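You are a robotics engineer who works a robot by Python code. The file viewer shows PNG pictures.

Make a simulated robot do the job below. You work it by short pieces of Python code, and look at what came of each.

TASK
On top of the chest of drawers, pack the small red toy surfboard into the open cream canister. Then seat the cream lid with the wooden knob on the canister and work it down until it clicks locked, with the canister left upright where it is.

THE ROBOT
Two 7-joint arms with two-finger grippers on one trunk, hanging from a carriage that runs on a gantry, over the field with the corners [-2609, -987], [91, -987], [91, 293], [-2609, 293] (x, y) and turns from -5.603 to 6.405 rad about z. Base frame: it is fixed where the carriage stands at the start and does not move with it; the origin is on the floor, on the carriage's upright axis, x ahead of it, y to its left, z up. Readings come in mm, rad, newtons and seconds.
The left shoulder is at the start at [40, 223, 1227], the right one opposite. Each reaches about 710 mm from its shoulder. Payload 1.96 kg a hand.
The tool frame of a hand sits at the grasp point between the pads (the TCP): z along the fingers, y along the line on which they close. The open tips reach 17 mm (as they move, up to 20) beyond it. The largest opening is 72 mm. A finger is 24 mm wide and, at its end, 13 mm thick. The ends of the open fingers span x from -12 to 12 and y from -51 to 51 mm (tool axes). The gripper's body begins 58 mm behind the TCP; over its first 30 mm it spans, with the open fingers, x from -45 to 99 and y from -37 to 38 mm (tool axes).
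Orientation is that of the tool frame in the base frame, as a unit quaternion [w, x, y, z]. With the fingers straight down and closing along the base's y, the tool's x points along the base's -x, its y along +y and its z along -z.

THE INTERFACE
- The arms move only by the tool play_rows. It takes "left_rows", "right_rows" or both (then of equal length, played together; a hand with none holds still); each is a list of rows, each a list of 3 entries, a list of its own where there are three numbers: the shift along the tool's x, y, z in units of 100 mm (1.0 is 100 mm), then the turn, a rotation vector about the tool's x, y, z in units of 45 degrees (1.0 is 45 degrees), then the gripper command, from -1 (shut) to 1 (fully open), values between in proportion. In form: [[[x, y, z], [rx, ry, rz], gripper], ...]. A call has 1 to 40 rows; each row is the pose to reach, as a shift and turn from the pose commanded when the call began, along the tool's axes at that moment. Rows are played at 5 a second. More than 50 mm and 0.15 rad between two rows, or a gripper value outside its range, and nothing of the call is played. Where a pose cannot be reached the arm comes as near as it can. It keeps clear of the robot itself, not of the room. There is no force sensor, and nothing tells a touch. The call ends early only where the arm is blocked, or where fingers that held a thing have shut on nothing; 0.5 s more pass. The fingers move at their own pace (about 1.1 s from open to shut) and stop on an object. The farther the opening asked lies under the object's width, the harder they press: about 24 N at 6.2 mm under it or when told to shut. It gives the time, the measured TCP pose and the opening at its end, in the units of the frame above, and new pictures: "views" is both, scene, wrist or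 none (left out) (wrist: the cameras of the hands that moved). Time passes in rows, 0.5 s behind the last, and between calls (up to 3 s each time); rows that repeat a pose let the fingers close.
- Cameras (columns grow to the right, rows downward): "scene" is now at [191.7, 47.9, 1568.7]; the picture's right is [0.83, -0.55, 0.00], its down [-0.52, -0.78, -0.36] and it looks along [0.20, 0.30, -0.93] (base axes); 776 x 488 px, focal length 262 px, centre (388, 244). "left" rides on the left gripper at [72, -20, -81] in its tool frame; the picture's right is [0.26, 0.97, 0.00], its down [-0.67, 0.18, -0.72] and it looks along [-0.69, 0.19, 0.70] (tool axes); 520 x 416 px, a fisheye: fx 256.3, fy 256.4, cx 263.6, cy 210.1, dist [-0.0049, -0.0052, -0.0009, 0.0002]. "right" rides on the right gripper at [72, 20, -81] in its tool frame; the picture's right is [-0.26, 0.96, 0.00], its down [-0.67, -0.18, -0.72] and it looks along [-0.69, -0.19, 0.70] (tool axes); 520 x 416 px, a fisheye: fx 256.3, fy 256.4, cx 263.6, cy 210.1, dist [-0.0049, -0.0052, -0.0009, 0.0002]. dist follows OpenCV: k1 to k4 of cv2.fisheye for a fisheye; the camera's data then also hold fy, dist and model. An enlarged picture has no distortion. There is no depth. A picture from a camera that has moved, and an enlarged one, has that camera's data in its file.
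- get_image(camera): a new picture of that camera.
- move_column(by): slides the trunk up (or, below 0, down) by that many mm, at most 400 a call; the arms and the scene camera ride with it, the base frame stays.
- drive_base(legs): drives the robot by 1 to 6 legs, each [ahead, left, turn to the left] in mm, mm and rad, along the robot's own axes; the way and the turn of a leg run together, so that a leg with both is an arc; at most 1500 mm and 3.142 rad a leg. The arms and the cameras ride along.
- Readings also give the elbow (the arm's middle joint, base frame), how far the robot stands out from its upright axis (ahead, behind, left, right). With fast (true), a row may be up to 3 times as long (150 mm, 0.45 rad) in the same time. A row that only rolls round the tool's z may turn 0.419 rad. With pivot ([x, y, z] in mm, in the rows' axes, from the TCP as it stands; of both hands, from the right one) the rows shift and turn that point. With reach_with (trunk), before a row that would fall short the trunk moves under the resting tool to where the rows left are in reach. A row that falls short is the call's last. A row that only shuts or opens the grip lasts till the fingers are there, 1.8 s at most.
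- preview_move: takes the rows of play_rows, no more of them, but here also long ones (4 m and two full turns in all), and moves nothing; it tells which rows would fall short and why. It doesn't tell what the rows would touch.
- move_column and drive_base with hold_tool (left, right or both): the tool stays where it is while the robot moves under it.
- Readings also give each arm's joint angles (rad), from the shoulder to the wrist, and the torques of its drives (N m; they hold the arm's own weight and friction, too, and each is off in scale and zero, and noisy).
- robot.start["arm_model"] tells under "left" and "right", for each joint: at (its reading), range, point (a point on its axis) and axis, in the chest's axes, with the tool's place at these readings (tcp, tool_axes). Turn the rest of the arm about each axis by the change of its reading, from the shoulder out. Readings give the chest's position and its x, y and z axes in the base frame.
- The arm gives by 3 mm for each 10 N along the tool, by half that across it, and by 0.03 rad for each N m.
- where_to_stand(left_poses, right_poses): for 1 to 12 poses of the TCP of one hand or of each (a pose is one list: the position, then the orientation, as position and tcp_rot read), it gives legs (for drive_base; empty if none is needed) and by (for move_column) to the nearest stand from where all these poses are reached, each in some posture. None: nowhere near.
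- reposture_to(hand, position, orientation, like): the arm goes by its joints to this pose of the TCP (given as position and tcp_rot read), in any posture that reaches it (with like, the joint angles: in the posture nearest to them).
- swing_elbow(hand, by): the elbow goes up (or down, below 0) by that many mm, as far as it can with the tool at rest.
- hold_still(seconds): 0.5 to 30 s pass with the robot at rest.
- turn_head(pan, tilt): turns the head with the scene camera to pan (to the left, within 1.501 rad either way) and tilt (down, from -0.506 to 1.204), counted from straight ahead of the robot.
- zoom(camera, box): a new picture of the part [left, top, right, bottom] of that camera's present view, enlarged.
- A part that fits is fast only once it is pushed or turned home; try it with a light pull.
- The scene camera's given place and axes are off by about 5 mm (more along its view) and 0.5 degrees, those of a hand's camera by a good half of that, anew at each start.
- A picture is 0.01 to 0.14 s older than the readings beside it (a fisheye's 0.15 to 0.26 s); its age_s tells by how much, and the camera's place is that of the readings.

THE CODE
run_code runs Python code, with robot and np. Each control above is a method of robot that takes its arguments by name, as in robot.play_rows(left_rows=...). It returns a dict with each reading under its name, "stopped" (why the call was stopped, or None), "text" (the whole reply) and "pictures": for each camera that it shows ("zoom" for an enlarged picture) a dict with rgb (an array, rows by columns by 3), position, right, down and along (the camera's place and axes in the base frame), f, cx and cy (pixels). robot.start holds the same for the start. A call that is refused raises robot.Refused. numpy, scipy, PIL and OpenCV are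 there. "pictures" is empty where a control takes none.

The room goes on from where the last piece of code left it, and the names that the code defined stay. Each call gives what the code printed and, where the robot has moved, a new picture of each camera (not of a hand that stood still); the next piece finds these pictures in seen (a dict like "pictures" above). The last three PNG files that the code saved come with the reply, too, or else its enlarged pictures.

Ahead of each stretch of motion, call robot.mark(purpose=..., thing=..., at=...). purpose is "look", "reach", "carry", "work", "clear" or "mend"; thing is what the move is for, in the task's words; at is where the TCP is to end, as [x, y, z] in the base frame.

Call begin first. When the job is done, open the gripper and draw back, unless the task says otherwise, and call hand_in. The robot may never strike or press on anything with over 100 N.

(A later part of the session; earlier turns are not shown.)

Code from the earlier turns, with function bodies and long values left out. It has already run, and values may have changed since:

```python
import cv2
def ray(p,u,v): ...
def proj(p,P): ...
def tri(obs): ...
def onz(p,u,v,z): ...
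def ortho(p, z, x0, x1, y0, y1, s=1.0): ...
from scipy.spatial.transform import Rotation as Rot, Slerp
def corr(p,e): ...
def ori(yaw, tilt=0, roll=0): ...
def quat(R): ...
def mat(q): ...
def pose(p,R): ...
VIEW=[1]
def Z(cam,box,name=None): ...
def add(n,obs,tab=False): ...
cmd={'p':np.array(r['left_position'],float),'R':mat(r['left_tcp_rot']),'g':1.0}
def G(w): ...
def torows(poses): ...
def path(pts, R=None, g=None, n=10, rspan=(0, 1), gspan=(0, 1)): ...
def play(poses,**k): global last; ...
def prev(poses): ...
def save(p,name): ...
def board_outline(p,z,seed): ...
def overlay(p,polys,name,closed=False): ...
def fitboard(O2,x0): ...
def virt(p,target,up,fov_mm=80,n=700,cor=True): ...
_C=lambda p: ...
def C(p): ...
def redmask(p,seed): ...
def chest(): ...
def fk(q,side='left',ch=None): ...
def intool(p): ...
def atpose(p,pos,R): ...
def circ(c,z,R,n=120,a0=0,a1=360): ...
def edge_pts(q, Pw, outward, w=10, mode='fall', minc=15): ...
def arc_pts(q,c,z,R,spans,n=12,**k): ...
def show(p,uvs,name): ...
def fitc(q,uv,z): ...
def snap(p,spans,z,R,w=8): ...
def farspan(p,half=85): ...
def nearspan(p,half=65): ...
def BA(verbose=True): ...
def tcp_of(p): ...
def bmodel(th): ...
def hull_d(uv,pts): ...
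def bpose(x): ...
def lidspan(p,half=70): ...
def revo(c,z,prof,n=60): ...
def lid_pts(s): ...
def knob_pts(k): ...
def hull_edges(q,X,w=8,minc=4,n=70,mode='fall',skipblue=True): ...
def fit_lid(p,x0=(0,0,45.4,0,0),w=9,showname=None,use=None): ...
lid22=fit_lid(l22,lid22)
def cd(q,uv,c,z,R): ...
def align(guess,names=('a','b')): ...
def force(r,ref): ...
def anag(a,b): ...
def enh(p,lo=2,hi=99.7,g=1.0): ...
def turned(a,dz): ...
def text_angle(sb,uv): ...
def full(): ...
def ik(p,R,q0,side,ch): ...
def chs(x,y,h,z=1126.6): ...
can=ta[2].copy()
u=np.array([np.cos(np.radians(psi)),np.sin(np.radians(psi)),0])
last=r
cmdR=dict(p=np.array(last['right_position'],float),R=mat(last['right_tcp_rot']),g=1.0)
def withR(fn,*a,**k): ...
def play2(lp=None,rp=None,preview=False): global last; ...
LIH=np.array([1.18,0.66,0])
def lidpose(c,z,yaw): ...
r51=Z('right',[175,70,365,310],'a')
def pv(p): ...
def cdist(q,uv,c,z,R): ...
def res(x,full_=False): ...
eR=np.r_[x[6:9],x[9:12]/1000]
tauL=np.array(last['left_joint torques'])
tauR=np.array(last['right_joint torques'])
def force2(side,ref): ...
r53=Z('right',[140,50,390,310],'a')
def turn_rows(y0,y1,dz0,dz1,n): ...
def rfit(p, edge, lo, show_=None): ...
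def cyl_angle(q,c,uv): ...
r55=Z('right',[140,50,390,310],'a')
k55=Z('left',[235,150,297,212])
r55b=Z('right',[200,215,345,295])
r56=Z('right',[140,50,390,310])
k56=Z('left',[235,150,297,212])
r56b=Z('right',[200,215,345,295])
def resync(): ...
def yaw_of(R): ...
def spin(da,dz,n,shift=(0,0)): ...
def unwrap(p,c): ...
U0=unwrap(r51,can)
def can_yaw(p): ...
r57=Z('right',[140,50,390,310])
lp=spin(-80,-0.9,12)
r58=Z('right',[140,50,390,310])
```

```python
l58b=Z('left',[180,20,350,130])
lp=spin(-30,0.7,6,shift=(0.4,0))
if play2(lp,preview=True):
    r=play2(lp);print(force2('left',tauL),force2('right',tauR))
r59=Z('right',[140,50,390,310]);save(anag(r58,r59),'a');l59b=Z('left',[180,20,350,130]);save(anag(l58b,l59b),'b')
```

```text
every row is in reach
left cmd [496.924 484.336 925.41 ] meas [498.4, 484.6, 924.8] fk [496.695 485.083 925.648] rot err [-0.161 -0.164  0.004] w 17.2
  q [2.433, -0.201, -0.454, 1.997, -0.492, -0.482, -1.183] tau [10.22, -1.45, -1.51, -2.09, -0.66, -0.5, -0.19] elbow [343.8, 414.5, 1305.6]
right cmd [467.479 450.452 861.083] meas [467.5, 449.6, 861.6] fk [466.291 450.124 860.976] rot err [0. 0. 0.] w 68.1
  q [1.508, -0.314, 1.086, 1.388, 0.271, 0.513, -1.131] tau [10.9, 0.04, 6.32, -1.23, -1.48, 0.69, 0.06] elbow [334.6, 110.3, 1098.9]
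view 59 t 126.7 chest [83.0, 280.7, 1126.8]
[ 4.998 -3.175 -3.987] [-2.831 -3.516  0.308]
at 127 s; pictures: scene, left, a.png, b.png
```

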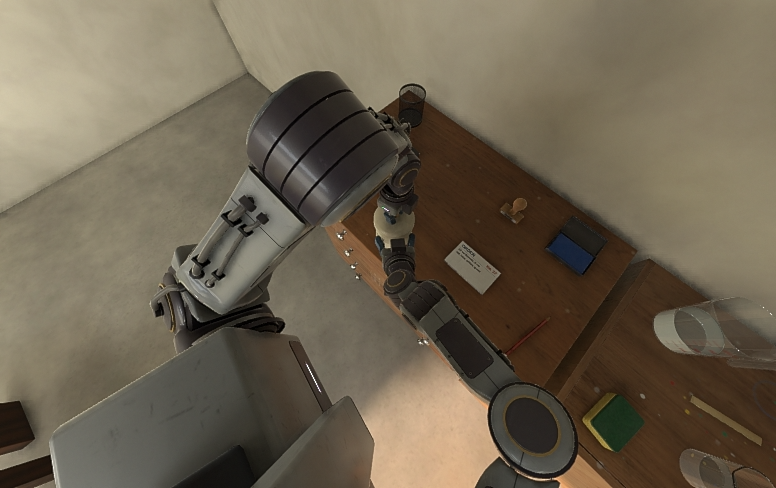

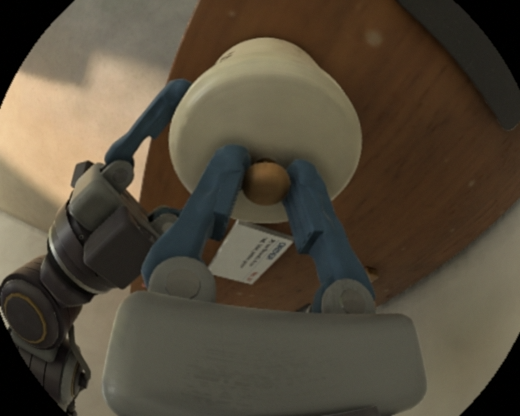

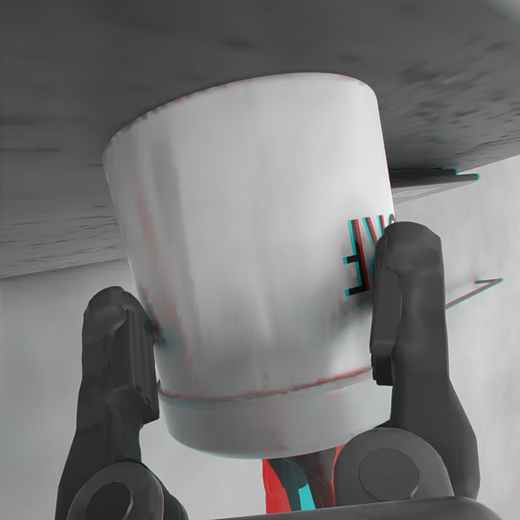

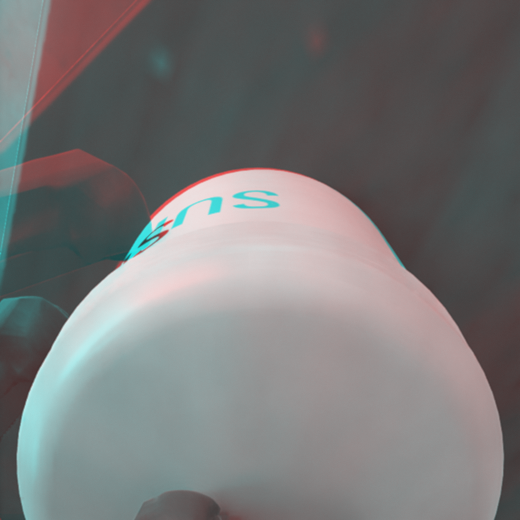

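```python
r59b=Z('right',[195,215,350,295]);r59c=Z('right',[195,225,255,285])
def unwrap2(p,c,R,z0,z1,dz=0):
    q=corr(pv(p),eR);A,Zz=np.meshgrid(np.radians(np.arange(-200,-70,.2)),np.arange(z1,z0,-.2))
    X=np.stack([c[0]+R*np.cos(A).ravel(),c[1]+R*np.sin(A).ravel(),Zz.ravel()+dz],1);uv=(proj(q,X)-.5).astype(np.float32)
    return cv2.remap(p['rgb'],uv[:,0].reshape(A.shape),uv[:,1].reshape(A.shape),cv2.INTER_LINEAR)
save(enh(r59b,g=1),'a');save(enh(r59c,g=1),'b')
q51=corr(pv(r51),eR)
print('F bottom,top',cyl_angle(q51,can,(173,223)),cyl_angle(q51,can,(184,292)),cyl_angle(q51,can,(165,294)),'U tops',cyl_angle(q51,can,(268,277)),cyl_angle(q51,can,(234,285)),'rim',cyl_angle(q51,can,(250,403)),cyl_angle(q51,can,(320,391)))
q53=corr(pv(r53),eR);c=can+[.36,.12]
print('F bottom,top',cyl_angle(q53,c,(184,257)),cyl_angle(q53,c,(194,329)),cyl_angle(q53,c,(176,332)),'U tops',cyl_angle(q53,c,(281,316)),cyl_angle(q53,c,(244,324)),'lid line',cyl_angle(q53,c,(250,404)),cyl_angle(q53,c,(320,391)))
save(np.concatenate([unwrap2(r51,can,48,795,915),unwrap2(r53,c,48,795,915)],1),'c')
```

```text
F bottom,top (np.float64(-108.82533361211307), np.float64(839.4792226469925)) (np.float64(-106.35867398854089), np.float64(859.1975004194253)) (np.float64(-96.68437524323281), np.float64(859.0581094099977)) U tops (np.float64(-137.22344031353688), np.float64(859.3703888864244)) (np.float64(-125.67751211155084), np.float64(859.6440137414551)) rim (np.float64(-121.90752722540898), np.float64(894.2814543702084)) (np.float64(-146.47011430025992), np.float64(894.4860879855371))
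F bottom,top (np.float64(-109.59217054719188), np.float64(839.3618950065799)) (np.float64(-106.290599004473), np.float64(859.3720018389037)) (np.float64(-96.8798048665558), np.float64(859.6890797762728)) U tops (np.float64(-137.3621861669036), np.float64(860.0200914277838)) (np.float64(-125.20821762137453), np.float64(860.1769249311392)) lid line (np.float64(-120.98665220480599), np.float64(882.7098032835596)) (np.float64(-144.72224170486635), np.float64(882.5262272511643))
at 127 s; pictures: a.png, b.png, c.png
```

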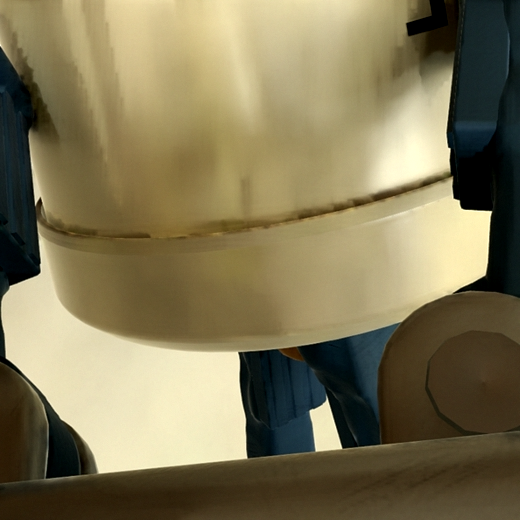

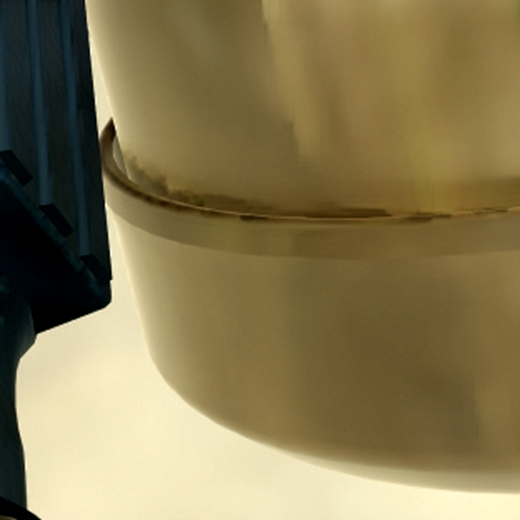

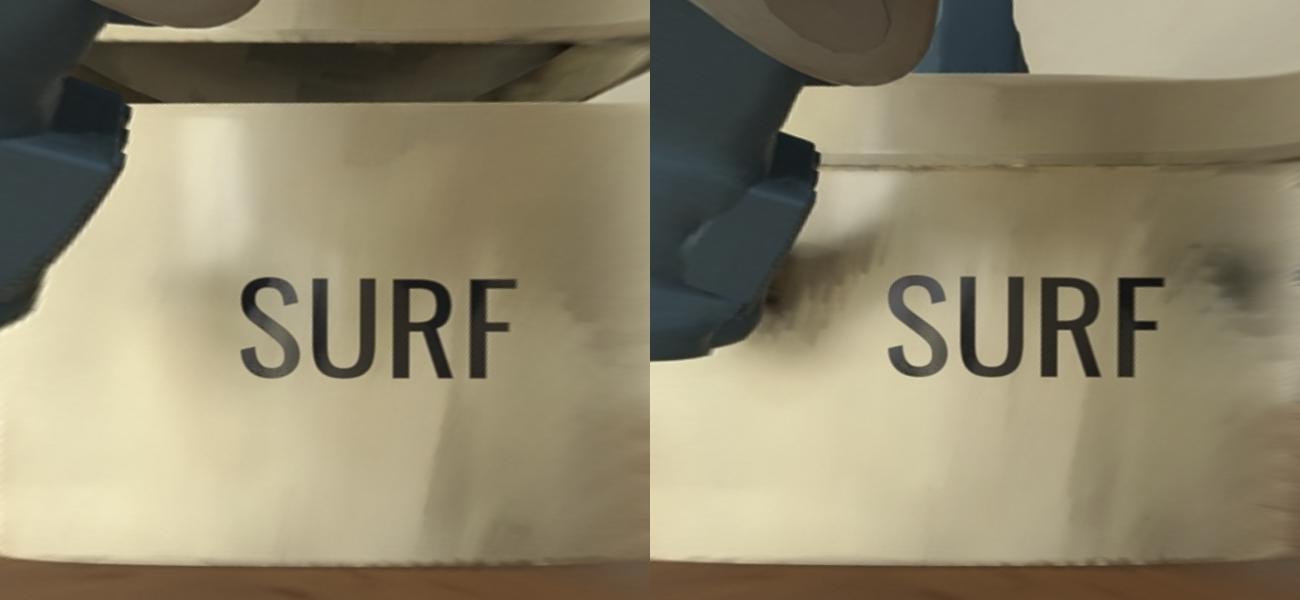

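```python
lp=spin(-100,-0.35,14)
if play2(lp,preview=True):
    r=play2(lp);print(force2('left',tauL),force2('right',tauR))
r60=Z('right',[140,50,390,310]);save(anag(r59,r60),'a');l60b=Z('left',[180,20,350,130],'b');print(yaw_of(cmd['R']))
```

```text
every row is in reach
left cmd [496.154 486.259 925.06 ] meas [495.4, 484.9, 926.6] fk [494.338 486.217 926.241] rot err [-0.131 -0.043  0.115] w 16.9
  q [2.409, -0.255, -0.525, 2.007, -0.588, -0.459, -2.901] tau [9.47, -0.86, -3.18, -2.51, 0.1, -0.28, -0.22] elbow [342.5, 403.9, 1301.3]
right cmd [467.479 450.452 861.083] meas [467.6, 449.5, 861.4] fk [466.126 450.404 860.356] rot err [0. 0. 0.] w 68.0
  q [1.506, -0.316, 1.086, 1.386, 0.271, 0.515, -1.129] tau [11.18, 0.67, 5.97, -1.54, -1.46, 0.58, 0.03] elbow [334.6, 110.3, 1098.9]
view 60 t 130.0 chest [83.0, 280.5, 1126.5]
[ 2.369 -7.8   -1.044] [-3.216 -2.364  0.214]
-178.9700301330542
at 130 s; pictures: scene, left, a.png, b.png
```

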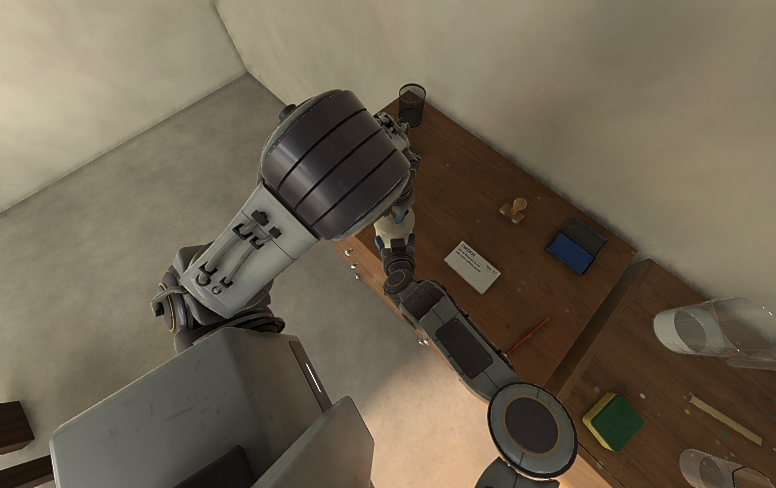

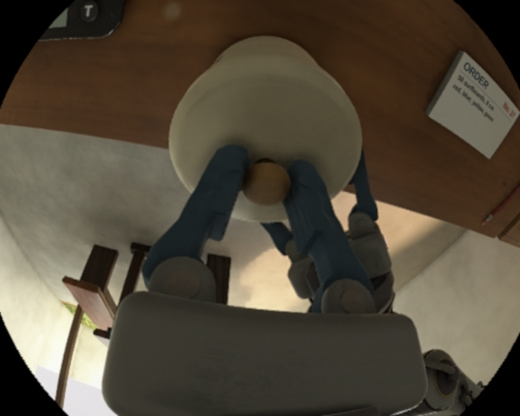

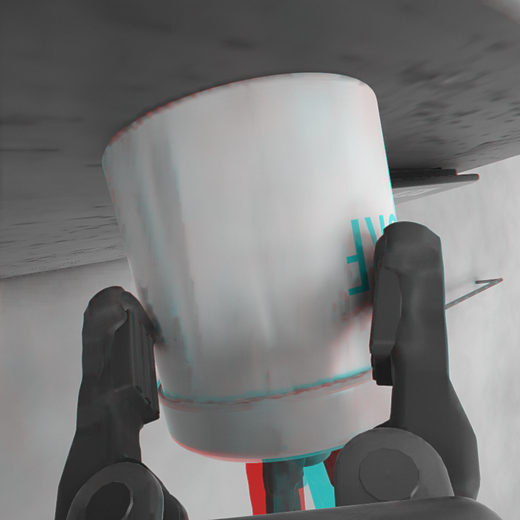

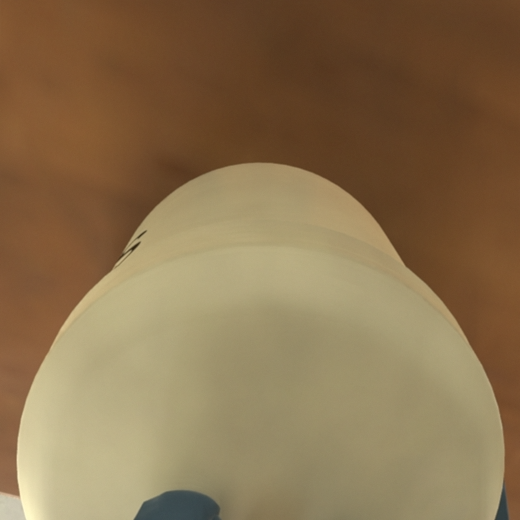

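```python
def rel(showname=None):
    lw=Z('left',[135,20,395,270]);lb=Z('left',[180,20,350,130])
    li=fit_lid(lw,lid22,use=lambda u,v:v>195)
    return lw,lb,li
l60,l60b,li60=rel()
r60b=Z('right',[195,215,350,295]);r60c=Z('right',[195,225,255,285]);r60d=Z('right',[170,55,350,135])
save(np.concatenate([enh(r59b),enh(r60b)],1),'a');save(np.concatenate([enh(r59c),enh(r60c),r60d['rgb']],1),'b');save(anag(l59b,l60b),'c')
```

```text
lid base centre in tool [ 1.569  0.678 44.174] tilt deg [0.063 0.339] rms px 0.19372034287113138 41 14
at 130 s; pictures: a.png, b.png, c.png
```

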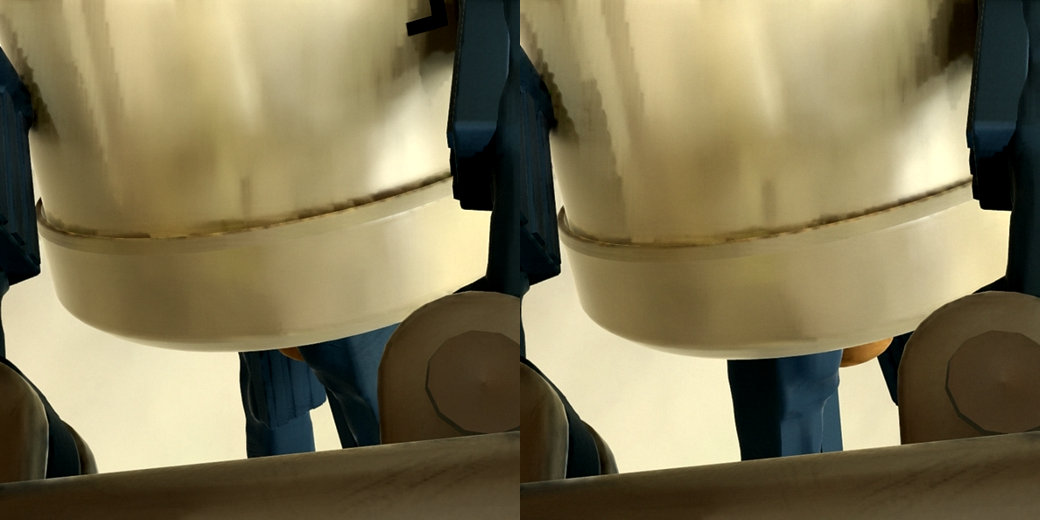

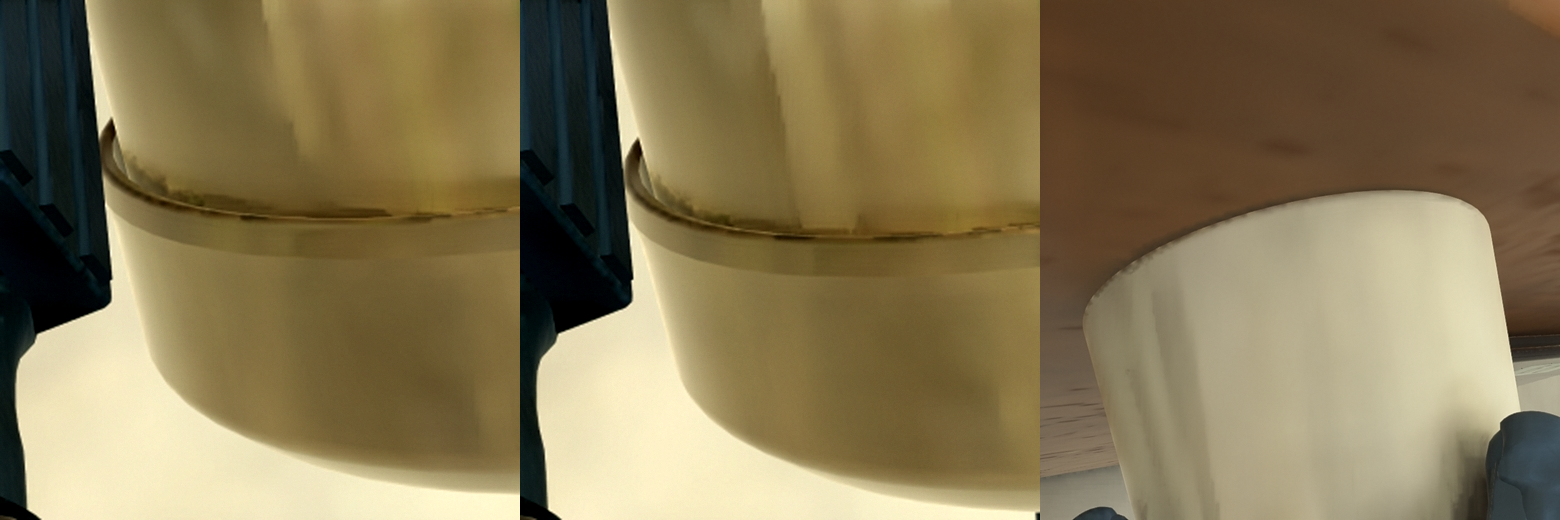

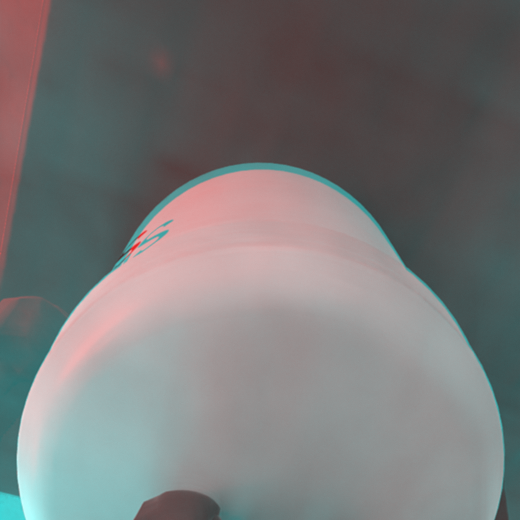

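```python
p0=cmd['p'].copy();R0_=cmd['R'].copy();ax0=p0+R0_@LIH
robot.mark(purpose='work',thing='cream lid with the wooden knob',at=p0.tolist())
lp=[(p0,R0_,-1),(p0,R0_,-1),(p0,R0_,-1),(p0+[0,0,.5],R0_,G(26)),(p0+[0,0,2.5],R0_,G(34)),(np.r_[ax0[:2],p0[2]+4],R0_,G(34))]
rp=withR(path,[cmdR['p']-8*u],g=1.0,n=3);rp+=[rp[-1]]*3
r=play2(lp,rp)
n=18;lp=[]
for i in range(1,n+1):
    t=i/n;s=.6*t+.4*(3*t*t-2*t**3);lp.append([[0,0,0],[0,0,-330*s/45],G(34)])
print(robot.preview_move(left_rows=lp)['text'])
r61=Z('right',[140,50,390,310],'a');l61=Z('left',[135,20,395,270],'b')
```

```text
left cmd [497.346 485.62  929.06 ] meas [497.2, 485.8, 930.4] fk [495.432 485.92  929.256] rot err [-0.02   0.302  0.001] w 34.0
  q [2.414, -0.257, -0.525, 1.998, -0.59, -0.478, -2.897] tau [10.69, -1.07, -2.84, -3.46, -0.06, -0.13, -0.04] elbow [337.9, 403.7, 1300.8]
right cmd [462.336 444.323 861.083] meas [463.7, 443.8, 860.7] fk [462.052 444.916 859.984] rot err [-0.  0. -0.] w 72.2
  q [1.515, -0.295, 1.08, 1.428, 0.265, 0.532, -1.126] tau [10.37, -0.16, 6.05, -0.61, -1.32, 0.33, 0.06] elbow [336.8, 106.3, 1100.7]
view 61 t 131.8 chest [83.1, 280.7, 1126.5]
every row is in reach
at 132 s; pictures: scene, right, left, a.png, b.png
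```

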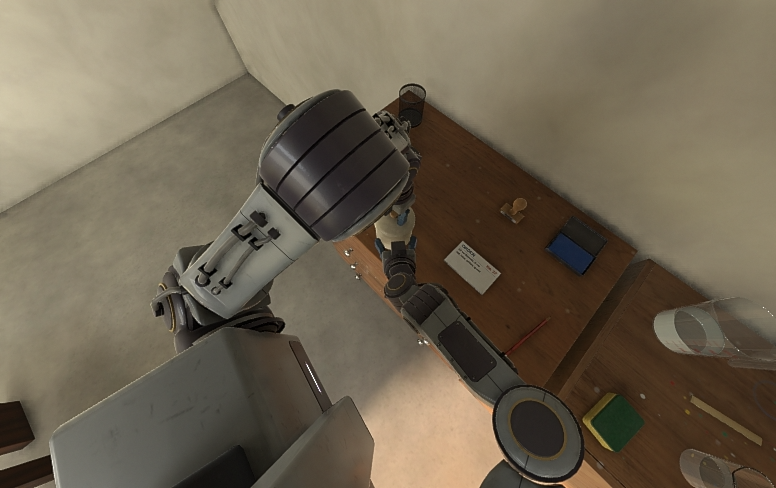

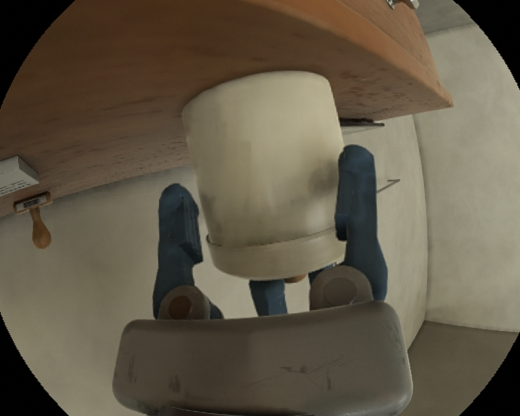

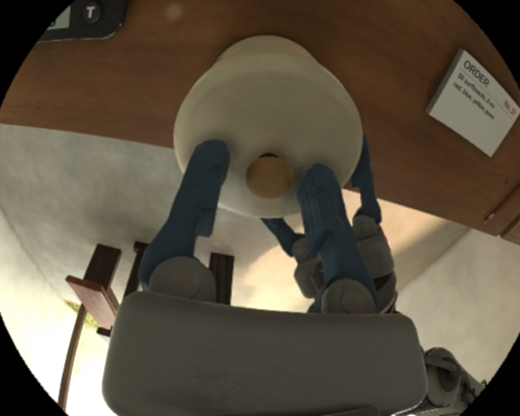

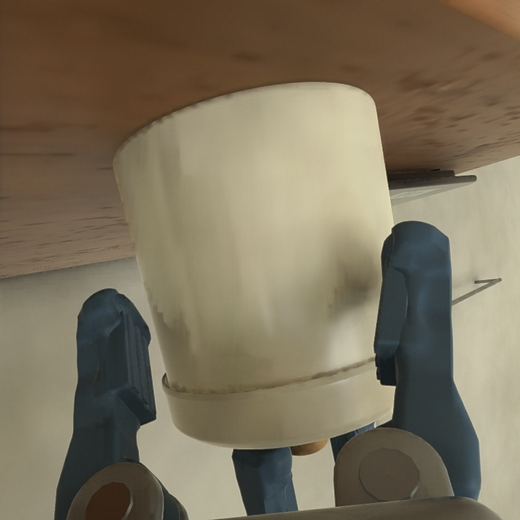

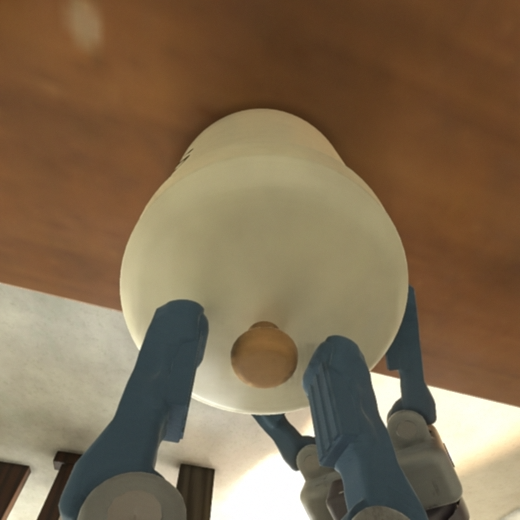

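```python
r=robot.play_rows(left_rows=lp);last=r;VIEW[0]+=1
print(r['stopped'],r['left_position'],r['left_joint angles'])
cmd['R']=cmd['R']@Rot.from_euler('z',-330,degrees=True).as_matrix()
print(np.degrees(Rot.from_matrix(mat(r['left_tcp_rot'])@cmd['R'].T).as_rotvec()),yaw_of(cmd['R']),mat(r['left_tcp_rot']))
l62=Z('left',[135,20,395,270]);li62=fit_lid(l62,(0,0,48,0,0),w=14,showname='a')
r62=Z('right',[140,50,390,310],'b')
```

```text
None [498.1, 484.8, 929.0] [2.536, 0.384, 0.143, 2.002, 0.461, -0.494, 2.499]
[0.199 0.1   0.259] 151.0300056244719 [[ 0.877 -0.48   0.001]
 [-0.48  -0.877  0.006]
 [-0.001 -0.006 -1.   ]]
lid base centre in tool [ 1.557  1.587 47.821] tilt deg [-0.182  0.035] rms px 0.22972826069174346 48 30
at 136 s; pictures: scene, left, a.png, b.png
```

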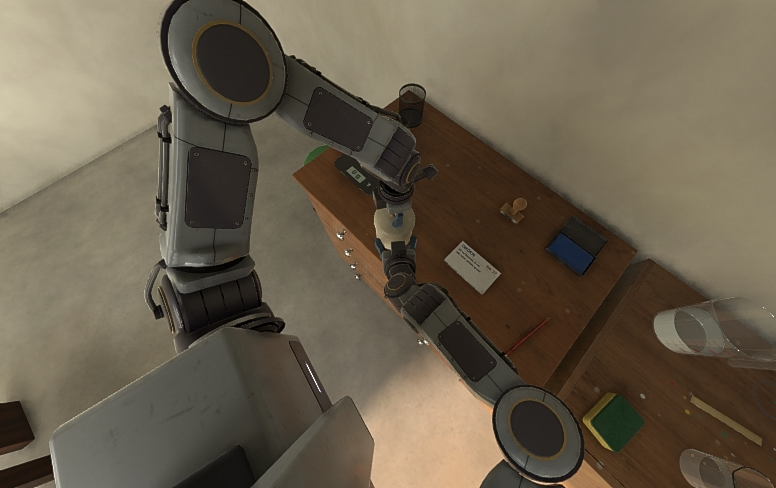

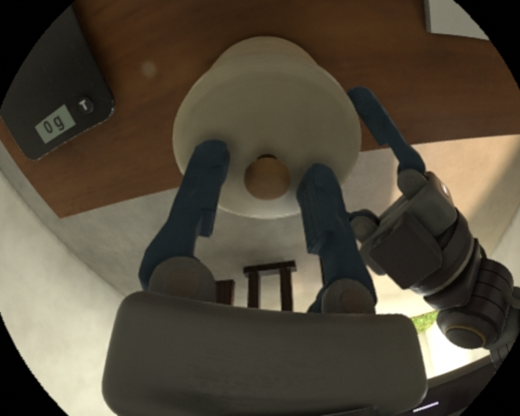

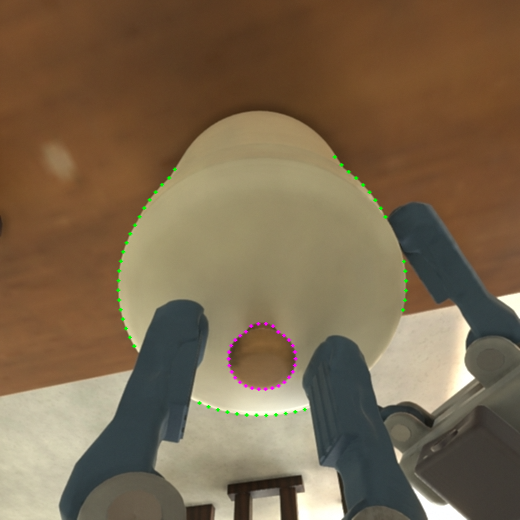

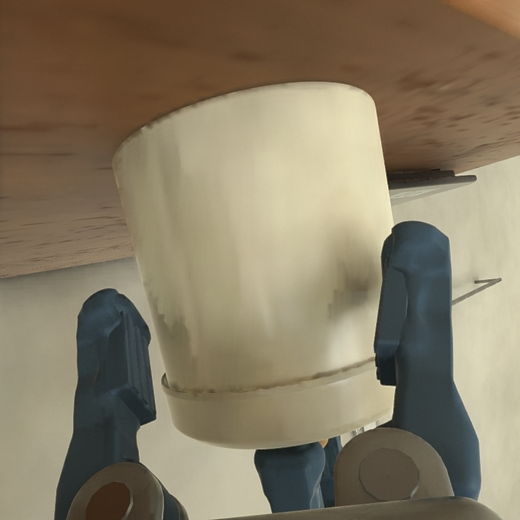

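```python
LIH=np.zeros(3)
pg=cmd['p']+cmd['R']@[1.05,0.92,3.6];Rg=Rot.from_rotvec(np.radians([-0.25,0,0])).as_matrix()@cmd['R']
print(Rg,mat(last['left_tcp_rot']))
Rg=cmd['R']
r=play2([((cmd['p']+pg)/2,Rg,G(29)),(pg,Rg,G(24)),(pg,Rg,-1)])
tau63=np.array(last['left_joint torques'])
r63=Z('right',[140,50,390,310]);l63,l63b,li63=rel()
lp=spin(-110,0,16)
if play2(lp,preview=True):
    r=play2(lp)
r64=Z('right',[140,50,390,310]);save(np.concatenate([anag(r62,r63),anag(r62,r64)],1),'a');l64,l64b,li64=rel();save(np.concatenate([l63b['rgb'],l64b['rgb']],1),'b')
```

```text
[[ 0.875 -0.484  0.003]
 [-0.484 -0.875 -0.002]
 [ 0.004  0.    -1.   ]] [[ 0.877 -0.48   0.001]
 [-0.48  -0.877  0.006]
 [-0.001 -0.006 -1.   ]]
left cmd [497.831 484.315 925.458] meas [499.0, 483.5, 926.0] fk [497.388 484.171 925.652] rot err [0.117 0.24  0.259] w 18.1
  q [2.522, 0.384, 0.147, 1.995, 0.457, -0.489, 2.503] tau [9.45, -3.06, 2.53, -3.38, 0.06, 0.09, -0.06] elbow [345.0, 551.2, 1311.5]
right cmd [462.336 444.323 861.083] meas [463.6, 443.8, 860.7] fk [461.952 444.916 860.084] rot err [-0.  0. -0.] w 72.2
  q [1.515, -0.295, 1.08, 1.428, 0.265, 0.532, -1.126] tau [10.51, -0.1, 6.03, -0.57, -1.33, 0.35, 0.04] elbow [336.8, 106.3, 1100.7]
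view 63 t 137.4 chest [83.0, 280.7, 1126.6]
lid base centre in tool [-0.539  0.721 44.752] tilt deg [0.036 0.133] rms px 0.2121109918766706 39 18
every row is in reach
left cmd [497.831 484.315 925.458] meas [499.3, 483.4, 927.1] fk [497.019 484.526 926.852] rot err [ 0.154 -0.086 -0.065] w 17.3
  q [2.543, 0.175, -0.068, 2.011, 0.119, -0.513, 0.695] tau [8.91, -2.6, 0.7, -3.19, -0.16, 0.06, -0.13] elbow [338.9, 506.0, 1322.9]
right cmd [462.336 444.323 861.083] meas [463.7, 443.9, 860.7] fk [462.052 445.043 860.108] rot err [-0.  0. -0.] w 72.2
  q [1.515, -0.295, 1.08, 1.428, 0.265, 0.532, -1.126] tau [10.42, -0.15, 6.02, -0.55, -1.35, 0.36, 0.05] elbow [336.8, 106.3, 1100.7]
view 64 t 141.1 chest [83.1, 280.8, 1126.6]
lid base centre in tool [-0.696  0.747 44.398] tilt deg [-0.13  -0.153] rms px 0.2119653700313222 52 13
at 141 s; pictures: scene, left, a.png, b.png
```

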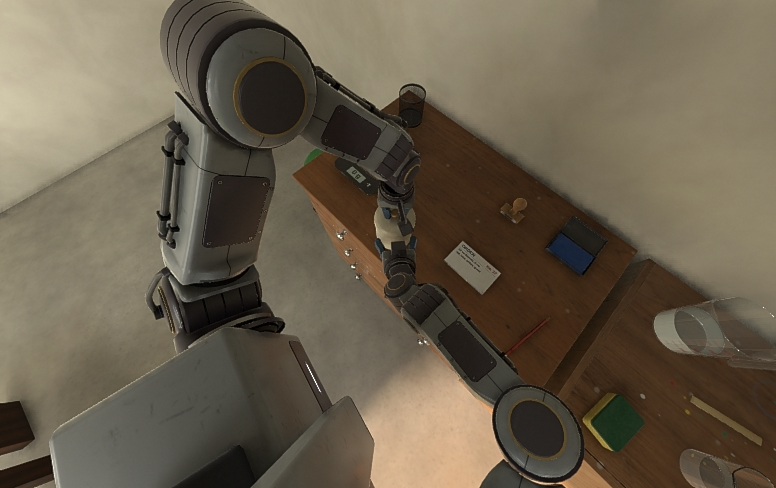

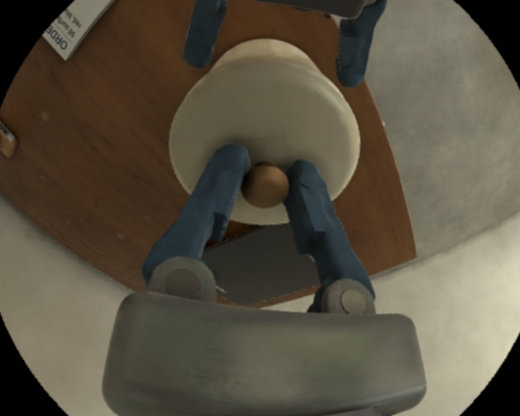

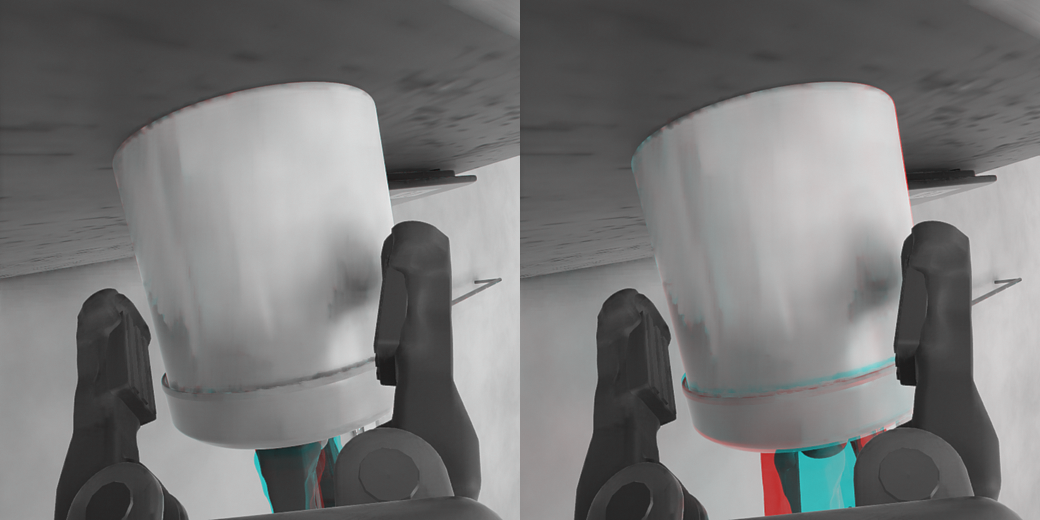

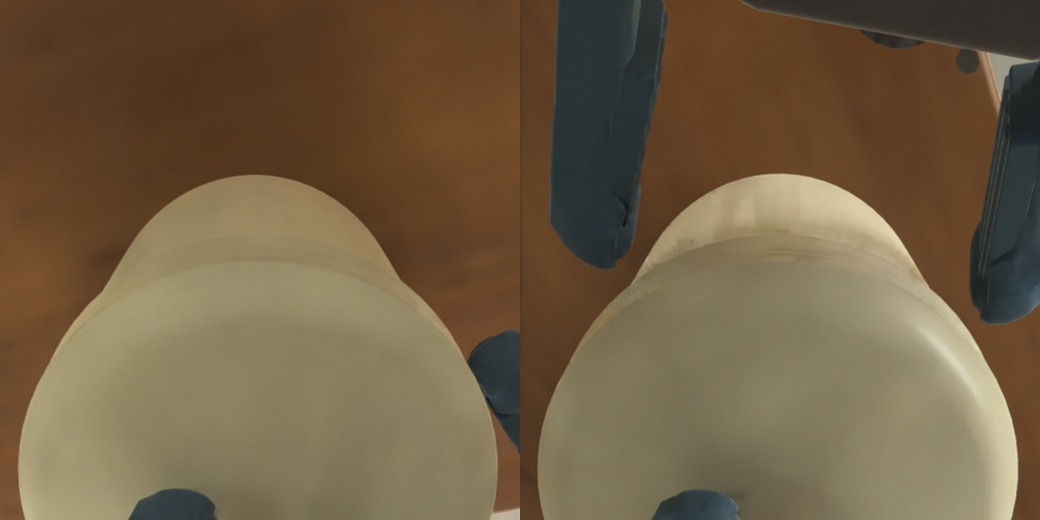

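```python
LIH=np.array([-0.8,0,0])
lp=spin(-110,-0.8,16)
if play2(lp,preview=True):
    r=play2(lp)
r65=Z('right',[140,50,390,310]);save(anag(r62,r65),'a');l65,l65b,li65=rel();save(l65b,'b')
```

```text
every row is in reach
left cmd [498.147 485.587 924.658] meas [498.5, 485.8, 925.0] fk [496.553 485.794 925.107] rot err [-0.207 -0.099  0.16 ] w 17.3
  q [2.496, -0.045, -0.288, 2.007, -0.237, -0.508, -1.098] tau [8.7, -1.87, -1.0, -3.02, -0.14, 0.07, -0.14] elbow [341.2, 452.1, 1319.7]
right cmd [462.336 444.323 861.083] meas [463.8, 443.9, 860.8] fk [462.178 445.043 860.142] rot err [-0.  0. -0.] w 72.2
  q [1.515, -0.295, 1.08, 1.428, 0.265, 0.532, -1.126] tau [10.51, -0.1, 5.92, -0.62, -1.4, 0.34, 0.04] elbow [336.8, 106.3, 1100.7]
view 65 t 144.8 chest [83.2, 280.8, 1126.6]
lid base centre in tool [-0.749  0.764 44.254] tilt deg [-0.118 -0.215] rms px 0.2035553962765988 51 11
at 145 s; pictures: scene, left, a.png, b.png
```

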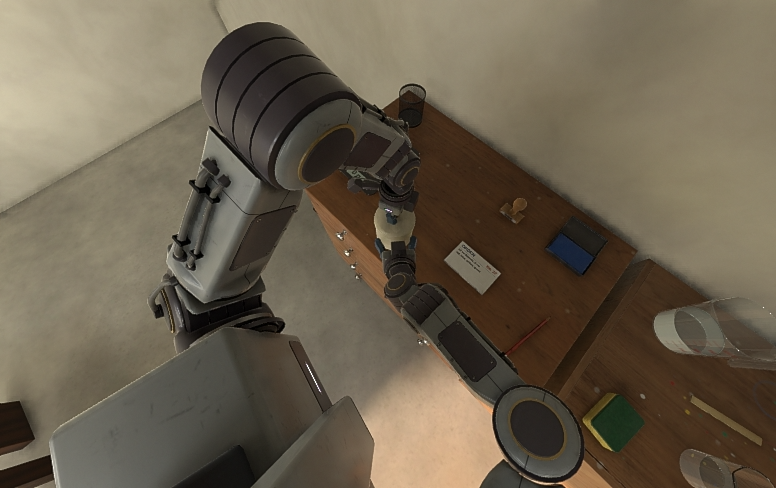

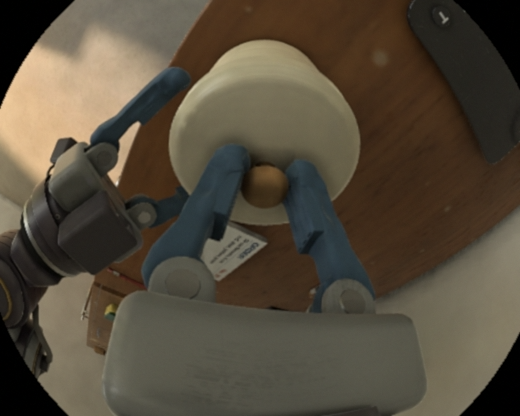

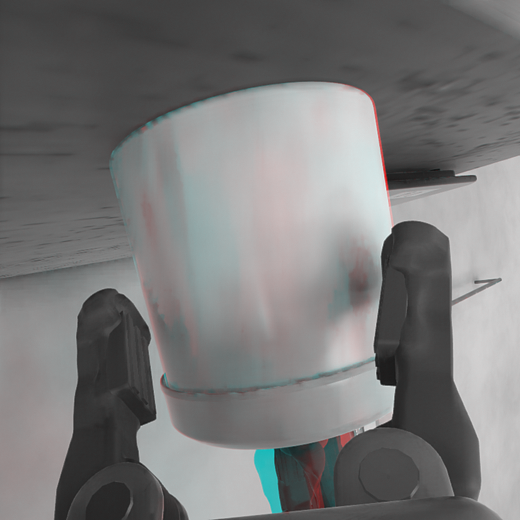

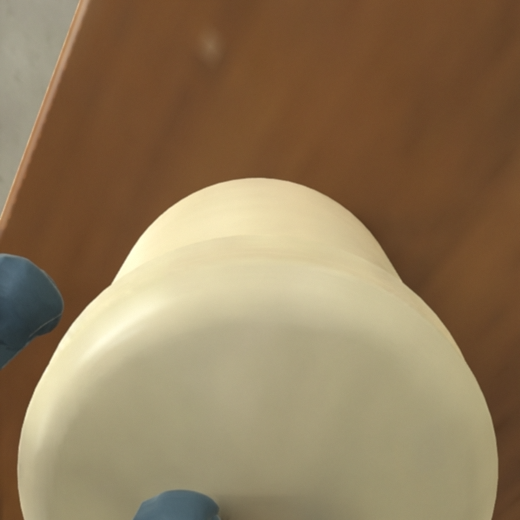

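```python
lp=spin(-105,0.0,15)
if play2(lp,preview=True):
    r=play2(lp)
r66=Z('right',[140,50,390,310]);save(anag(r62,r66),'a');l66,l66b,li66=rel();save(l66b,'b');s66=Z('scene',[350,190,440,270],'c')
```

```text
every row is in reach
left cmd [499.23  484.924 924.658] meas [499.6, 484.3, 925.8] fk [499.029 485.029 926.115] rot err [-0.21  -0.039  0.278] w 17.3
  q [2.407, -0.239, -0.506, 1.984, -0.567, -0.475, -2.808] tau [9.16, -1.23, -2.31, -2.93, -0.2, -0.05, -0.2] elbow [345.4, 404.9, 1300.5]
right cmd [462.336 444.323 861.083] meas [463.8, 444.0, 860.8] fk [462.178 445.043 860.142] rot err [-0.  0. -0.] w 72.2
  q [1.515, -0.295, 1.08, 1.428, 0.265, 0.532, -1.126] tau [10.41, -0.14, 6.0, -0.56, -1.33, 0.34, 0.04] elbow [336.8, 106.3, 1100.7]
view 66 t 148.3 chest [83.2, 280.8, 1126.6]
lid base centre in tool [-0.795  0.632 44.278] tilt deg [ 0.143 -0.242] rms px 0.252478840917405 40 15
at 148 s; pictures: scene, left, a.png, b.png, c.png
```

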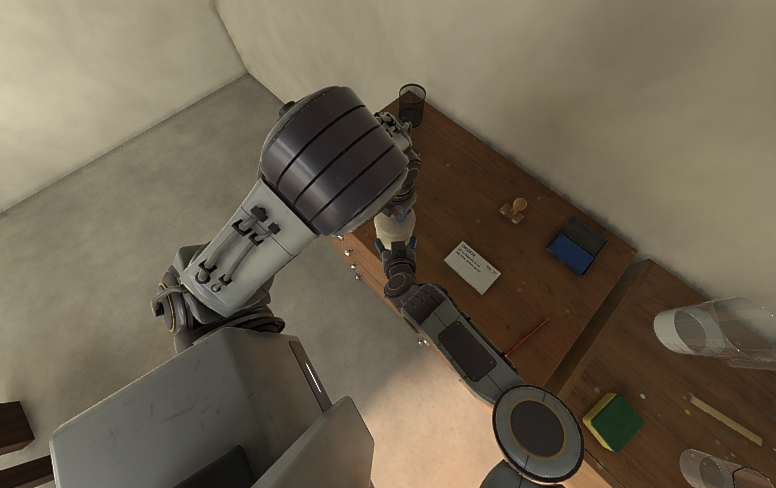

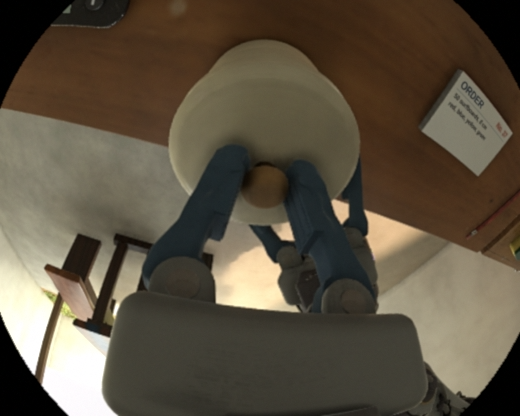

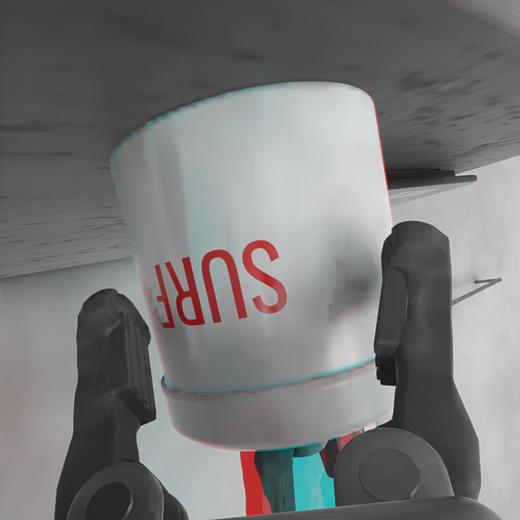

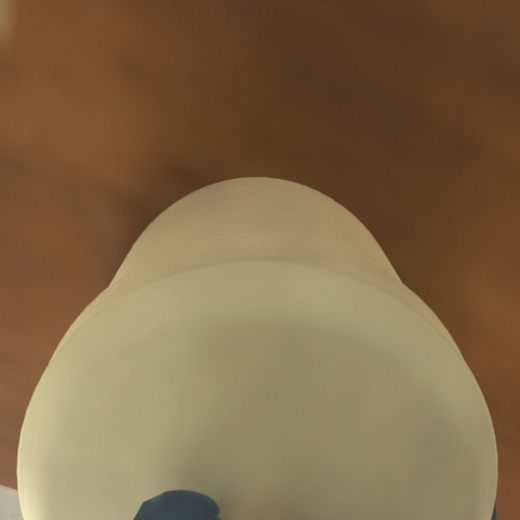

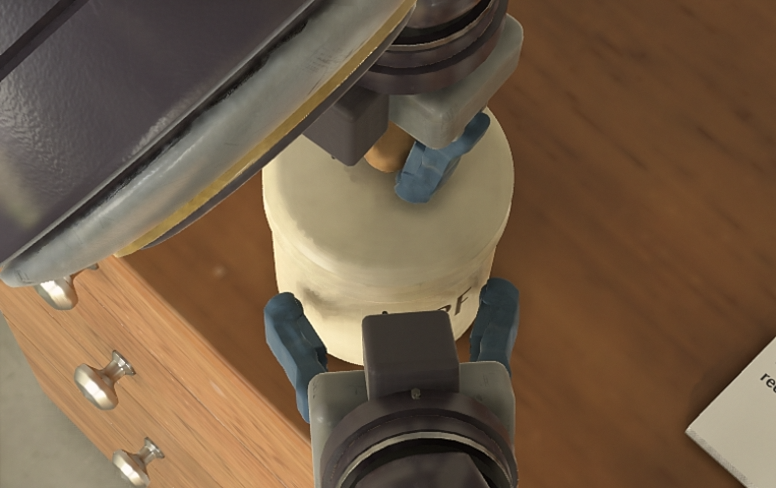

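```python
pseat=cmd['p'].copy()
r=play2([(pseat+[0,0,dz],cmd['R'],-1) for dz in (0.6,1.4,2.0)])
r67=Z('right',[140,50,390,310]);save(anag(r66,r67),'a');l67,l67b,li67=rel();save(anag(l66b,l67b),'b')
```

```text
left cmd [499.23  484.924 926.658] meas [499.0, 485.2, 927.8] fk [498.851 485.886 927.053] rot err [-0.21  -0.038  0.158] w 17.3
  q [2.409, -0.237, -0.51, 1.984, -0.569, -0.478, -2.813] tau [9.85, -0.25, -3.43, -3.5, 0.14, -0.11, -0.08] elbow [343.3, 405.9, 1305.4]
right cmd [462.336 444.323 861.083] meas [463.6, 443.6, 860.7] fk [461.952 444.689 860.061] rot err [-0.  0. -0.] w 72.2
  q [1.515, -0.295, 1.08, 1.428, 0.265, 0.532, -1.126] tau [10.41, -0.09, 6.0, -0.38, -1.32, 0.39, 0.04] elbow [336.8, 106.3, 1100.7]
view 67 t 149.5 chest [83.0, 280.5, 1126.6]
lid base centre in tool [-0.824  0.662 44.274] tilt deg [ 0.104 -0.274] rms px 0.19935424850149586 41 15
at 150 s; pictures: scene, a.png, b.png
```

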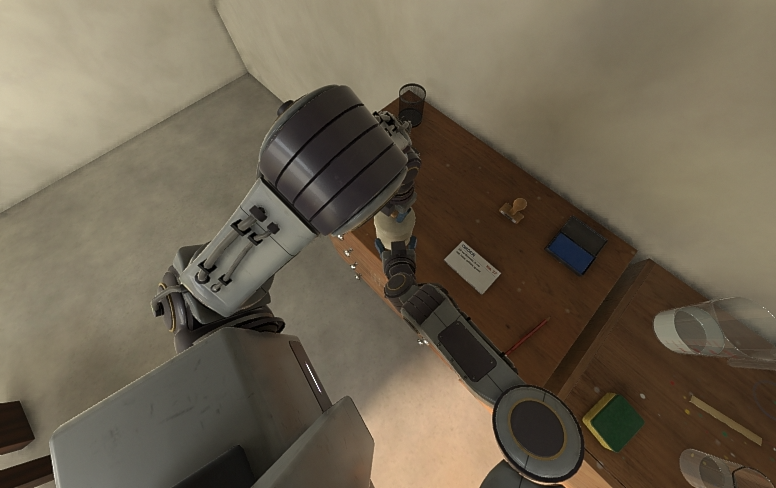

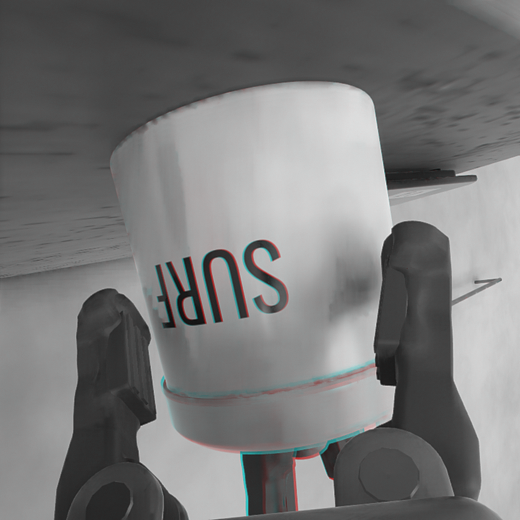

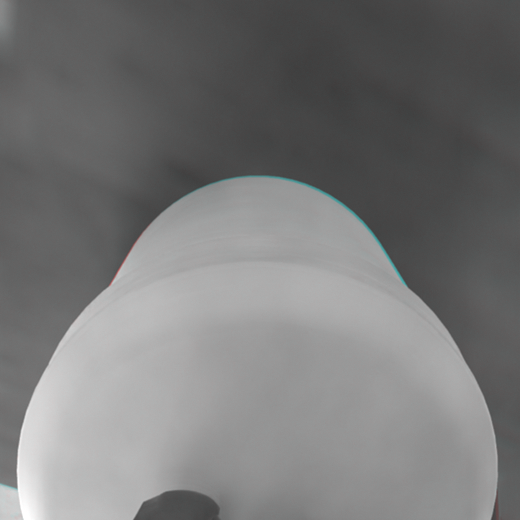

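```python
zs=pseat[2]+0.6
axc=(cmd['p']+cmd['R']@LIH)[:2]
robot.mark(purpose='mend',thing='cream lid with the wooden knob',at=[float(axc[0]),float(axc[1]),float(zs)])
y0=yaw_of(cmd['R']);print(y0)
n=28;lp=[]
for i in range(1,n+1):
    t=i/n
    z=cmd['p'][2]+(zs+22-cmd['p'][2])*(3*t*t-2*t**3)+115*np.sin(np.pi*t)**2
    tt=np.clip((t-.14)/.8,0,1);s=.7*tt+.3*(3*tt*tt-2*tt**3)
    lp.append(lidpose(axc,z,y0+160*s))
if play2(lp,preview=True): r=play2(lp)
r68=Z('right',[140,50,390,310],'a');r68b=Z('right',[200,225,352,320]);s68=Z('scene',[350,190,440,270],'c');l68,l68b,li68=rel();save(enh(r68b,g=.7),'b')
```

```text
-173.9699943755281
every row is in reach
left cmd [497.658 485.033 947.258] meas [499.3, 484.7, 947.4] fk [497.187 484.524 946.707] rot err [ 0.     0.    -0.039] w 17.3
  q [2.587, 0.044, -0.192, 2.012, -0.077, -0.578, -0.195] tau [9.51, -1.33, -0.25, -3.6, -0.06, -0.02, -0.03] elbow [324.4, 473.3, 1336.5]
right cmd [462.336 444.323 861.083] meas [463.6, 443.8, 860.7] fk [462.052 444.916 860.084] rot err [-0.  0. -0.] w 72.2
  q [1.515, -0.295, 1.08, 1.428, 0.265, 0.532, -1.126] tau [10.53, -0.08, 5.9, -0.61, -1.37, 0.31, 0.03] elbow [336.8, 106.3, 1100.7]
view 68 t 155.4 chest [83.1, 280.7, 1126.6]
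lid base centre in tool [-0.675  0.695 44.098] tilt deg [-0.139 -0.279] rms px 0.18751777850820872 48 12
at 155 s; pictures: scene, left, a.png, c.png, b.png
```

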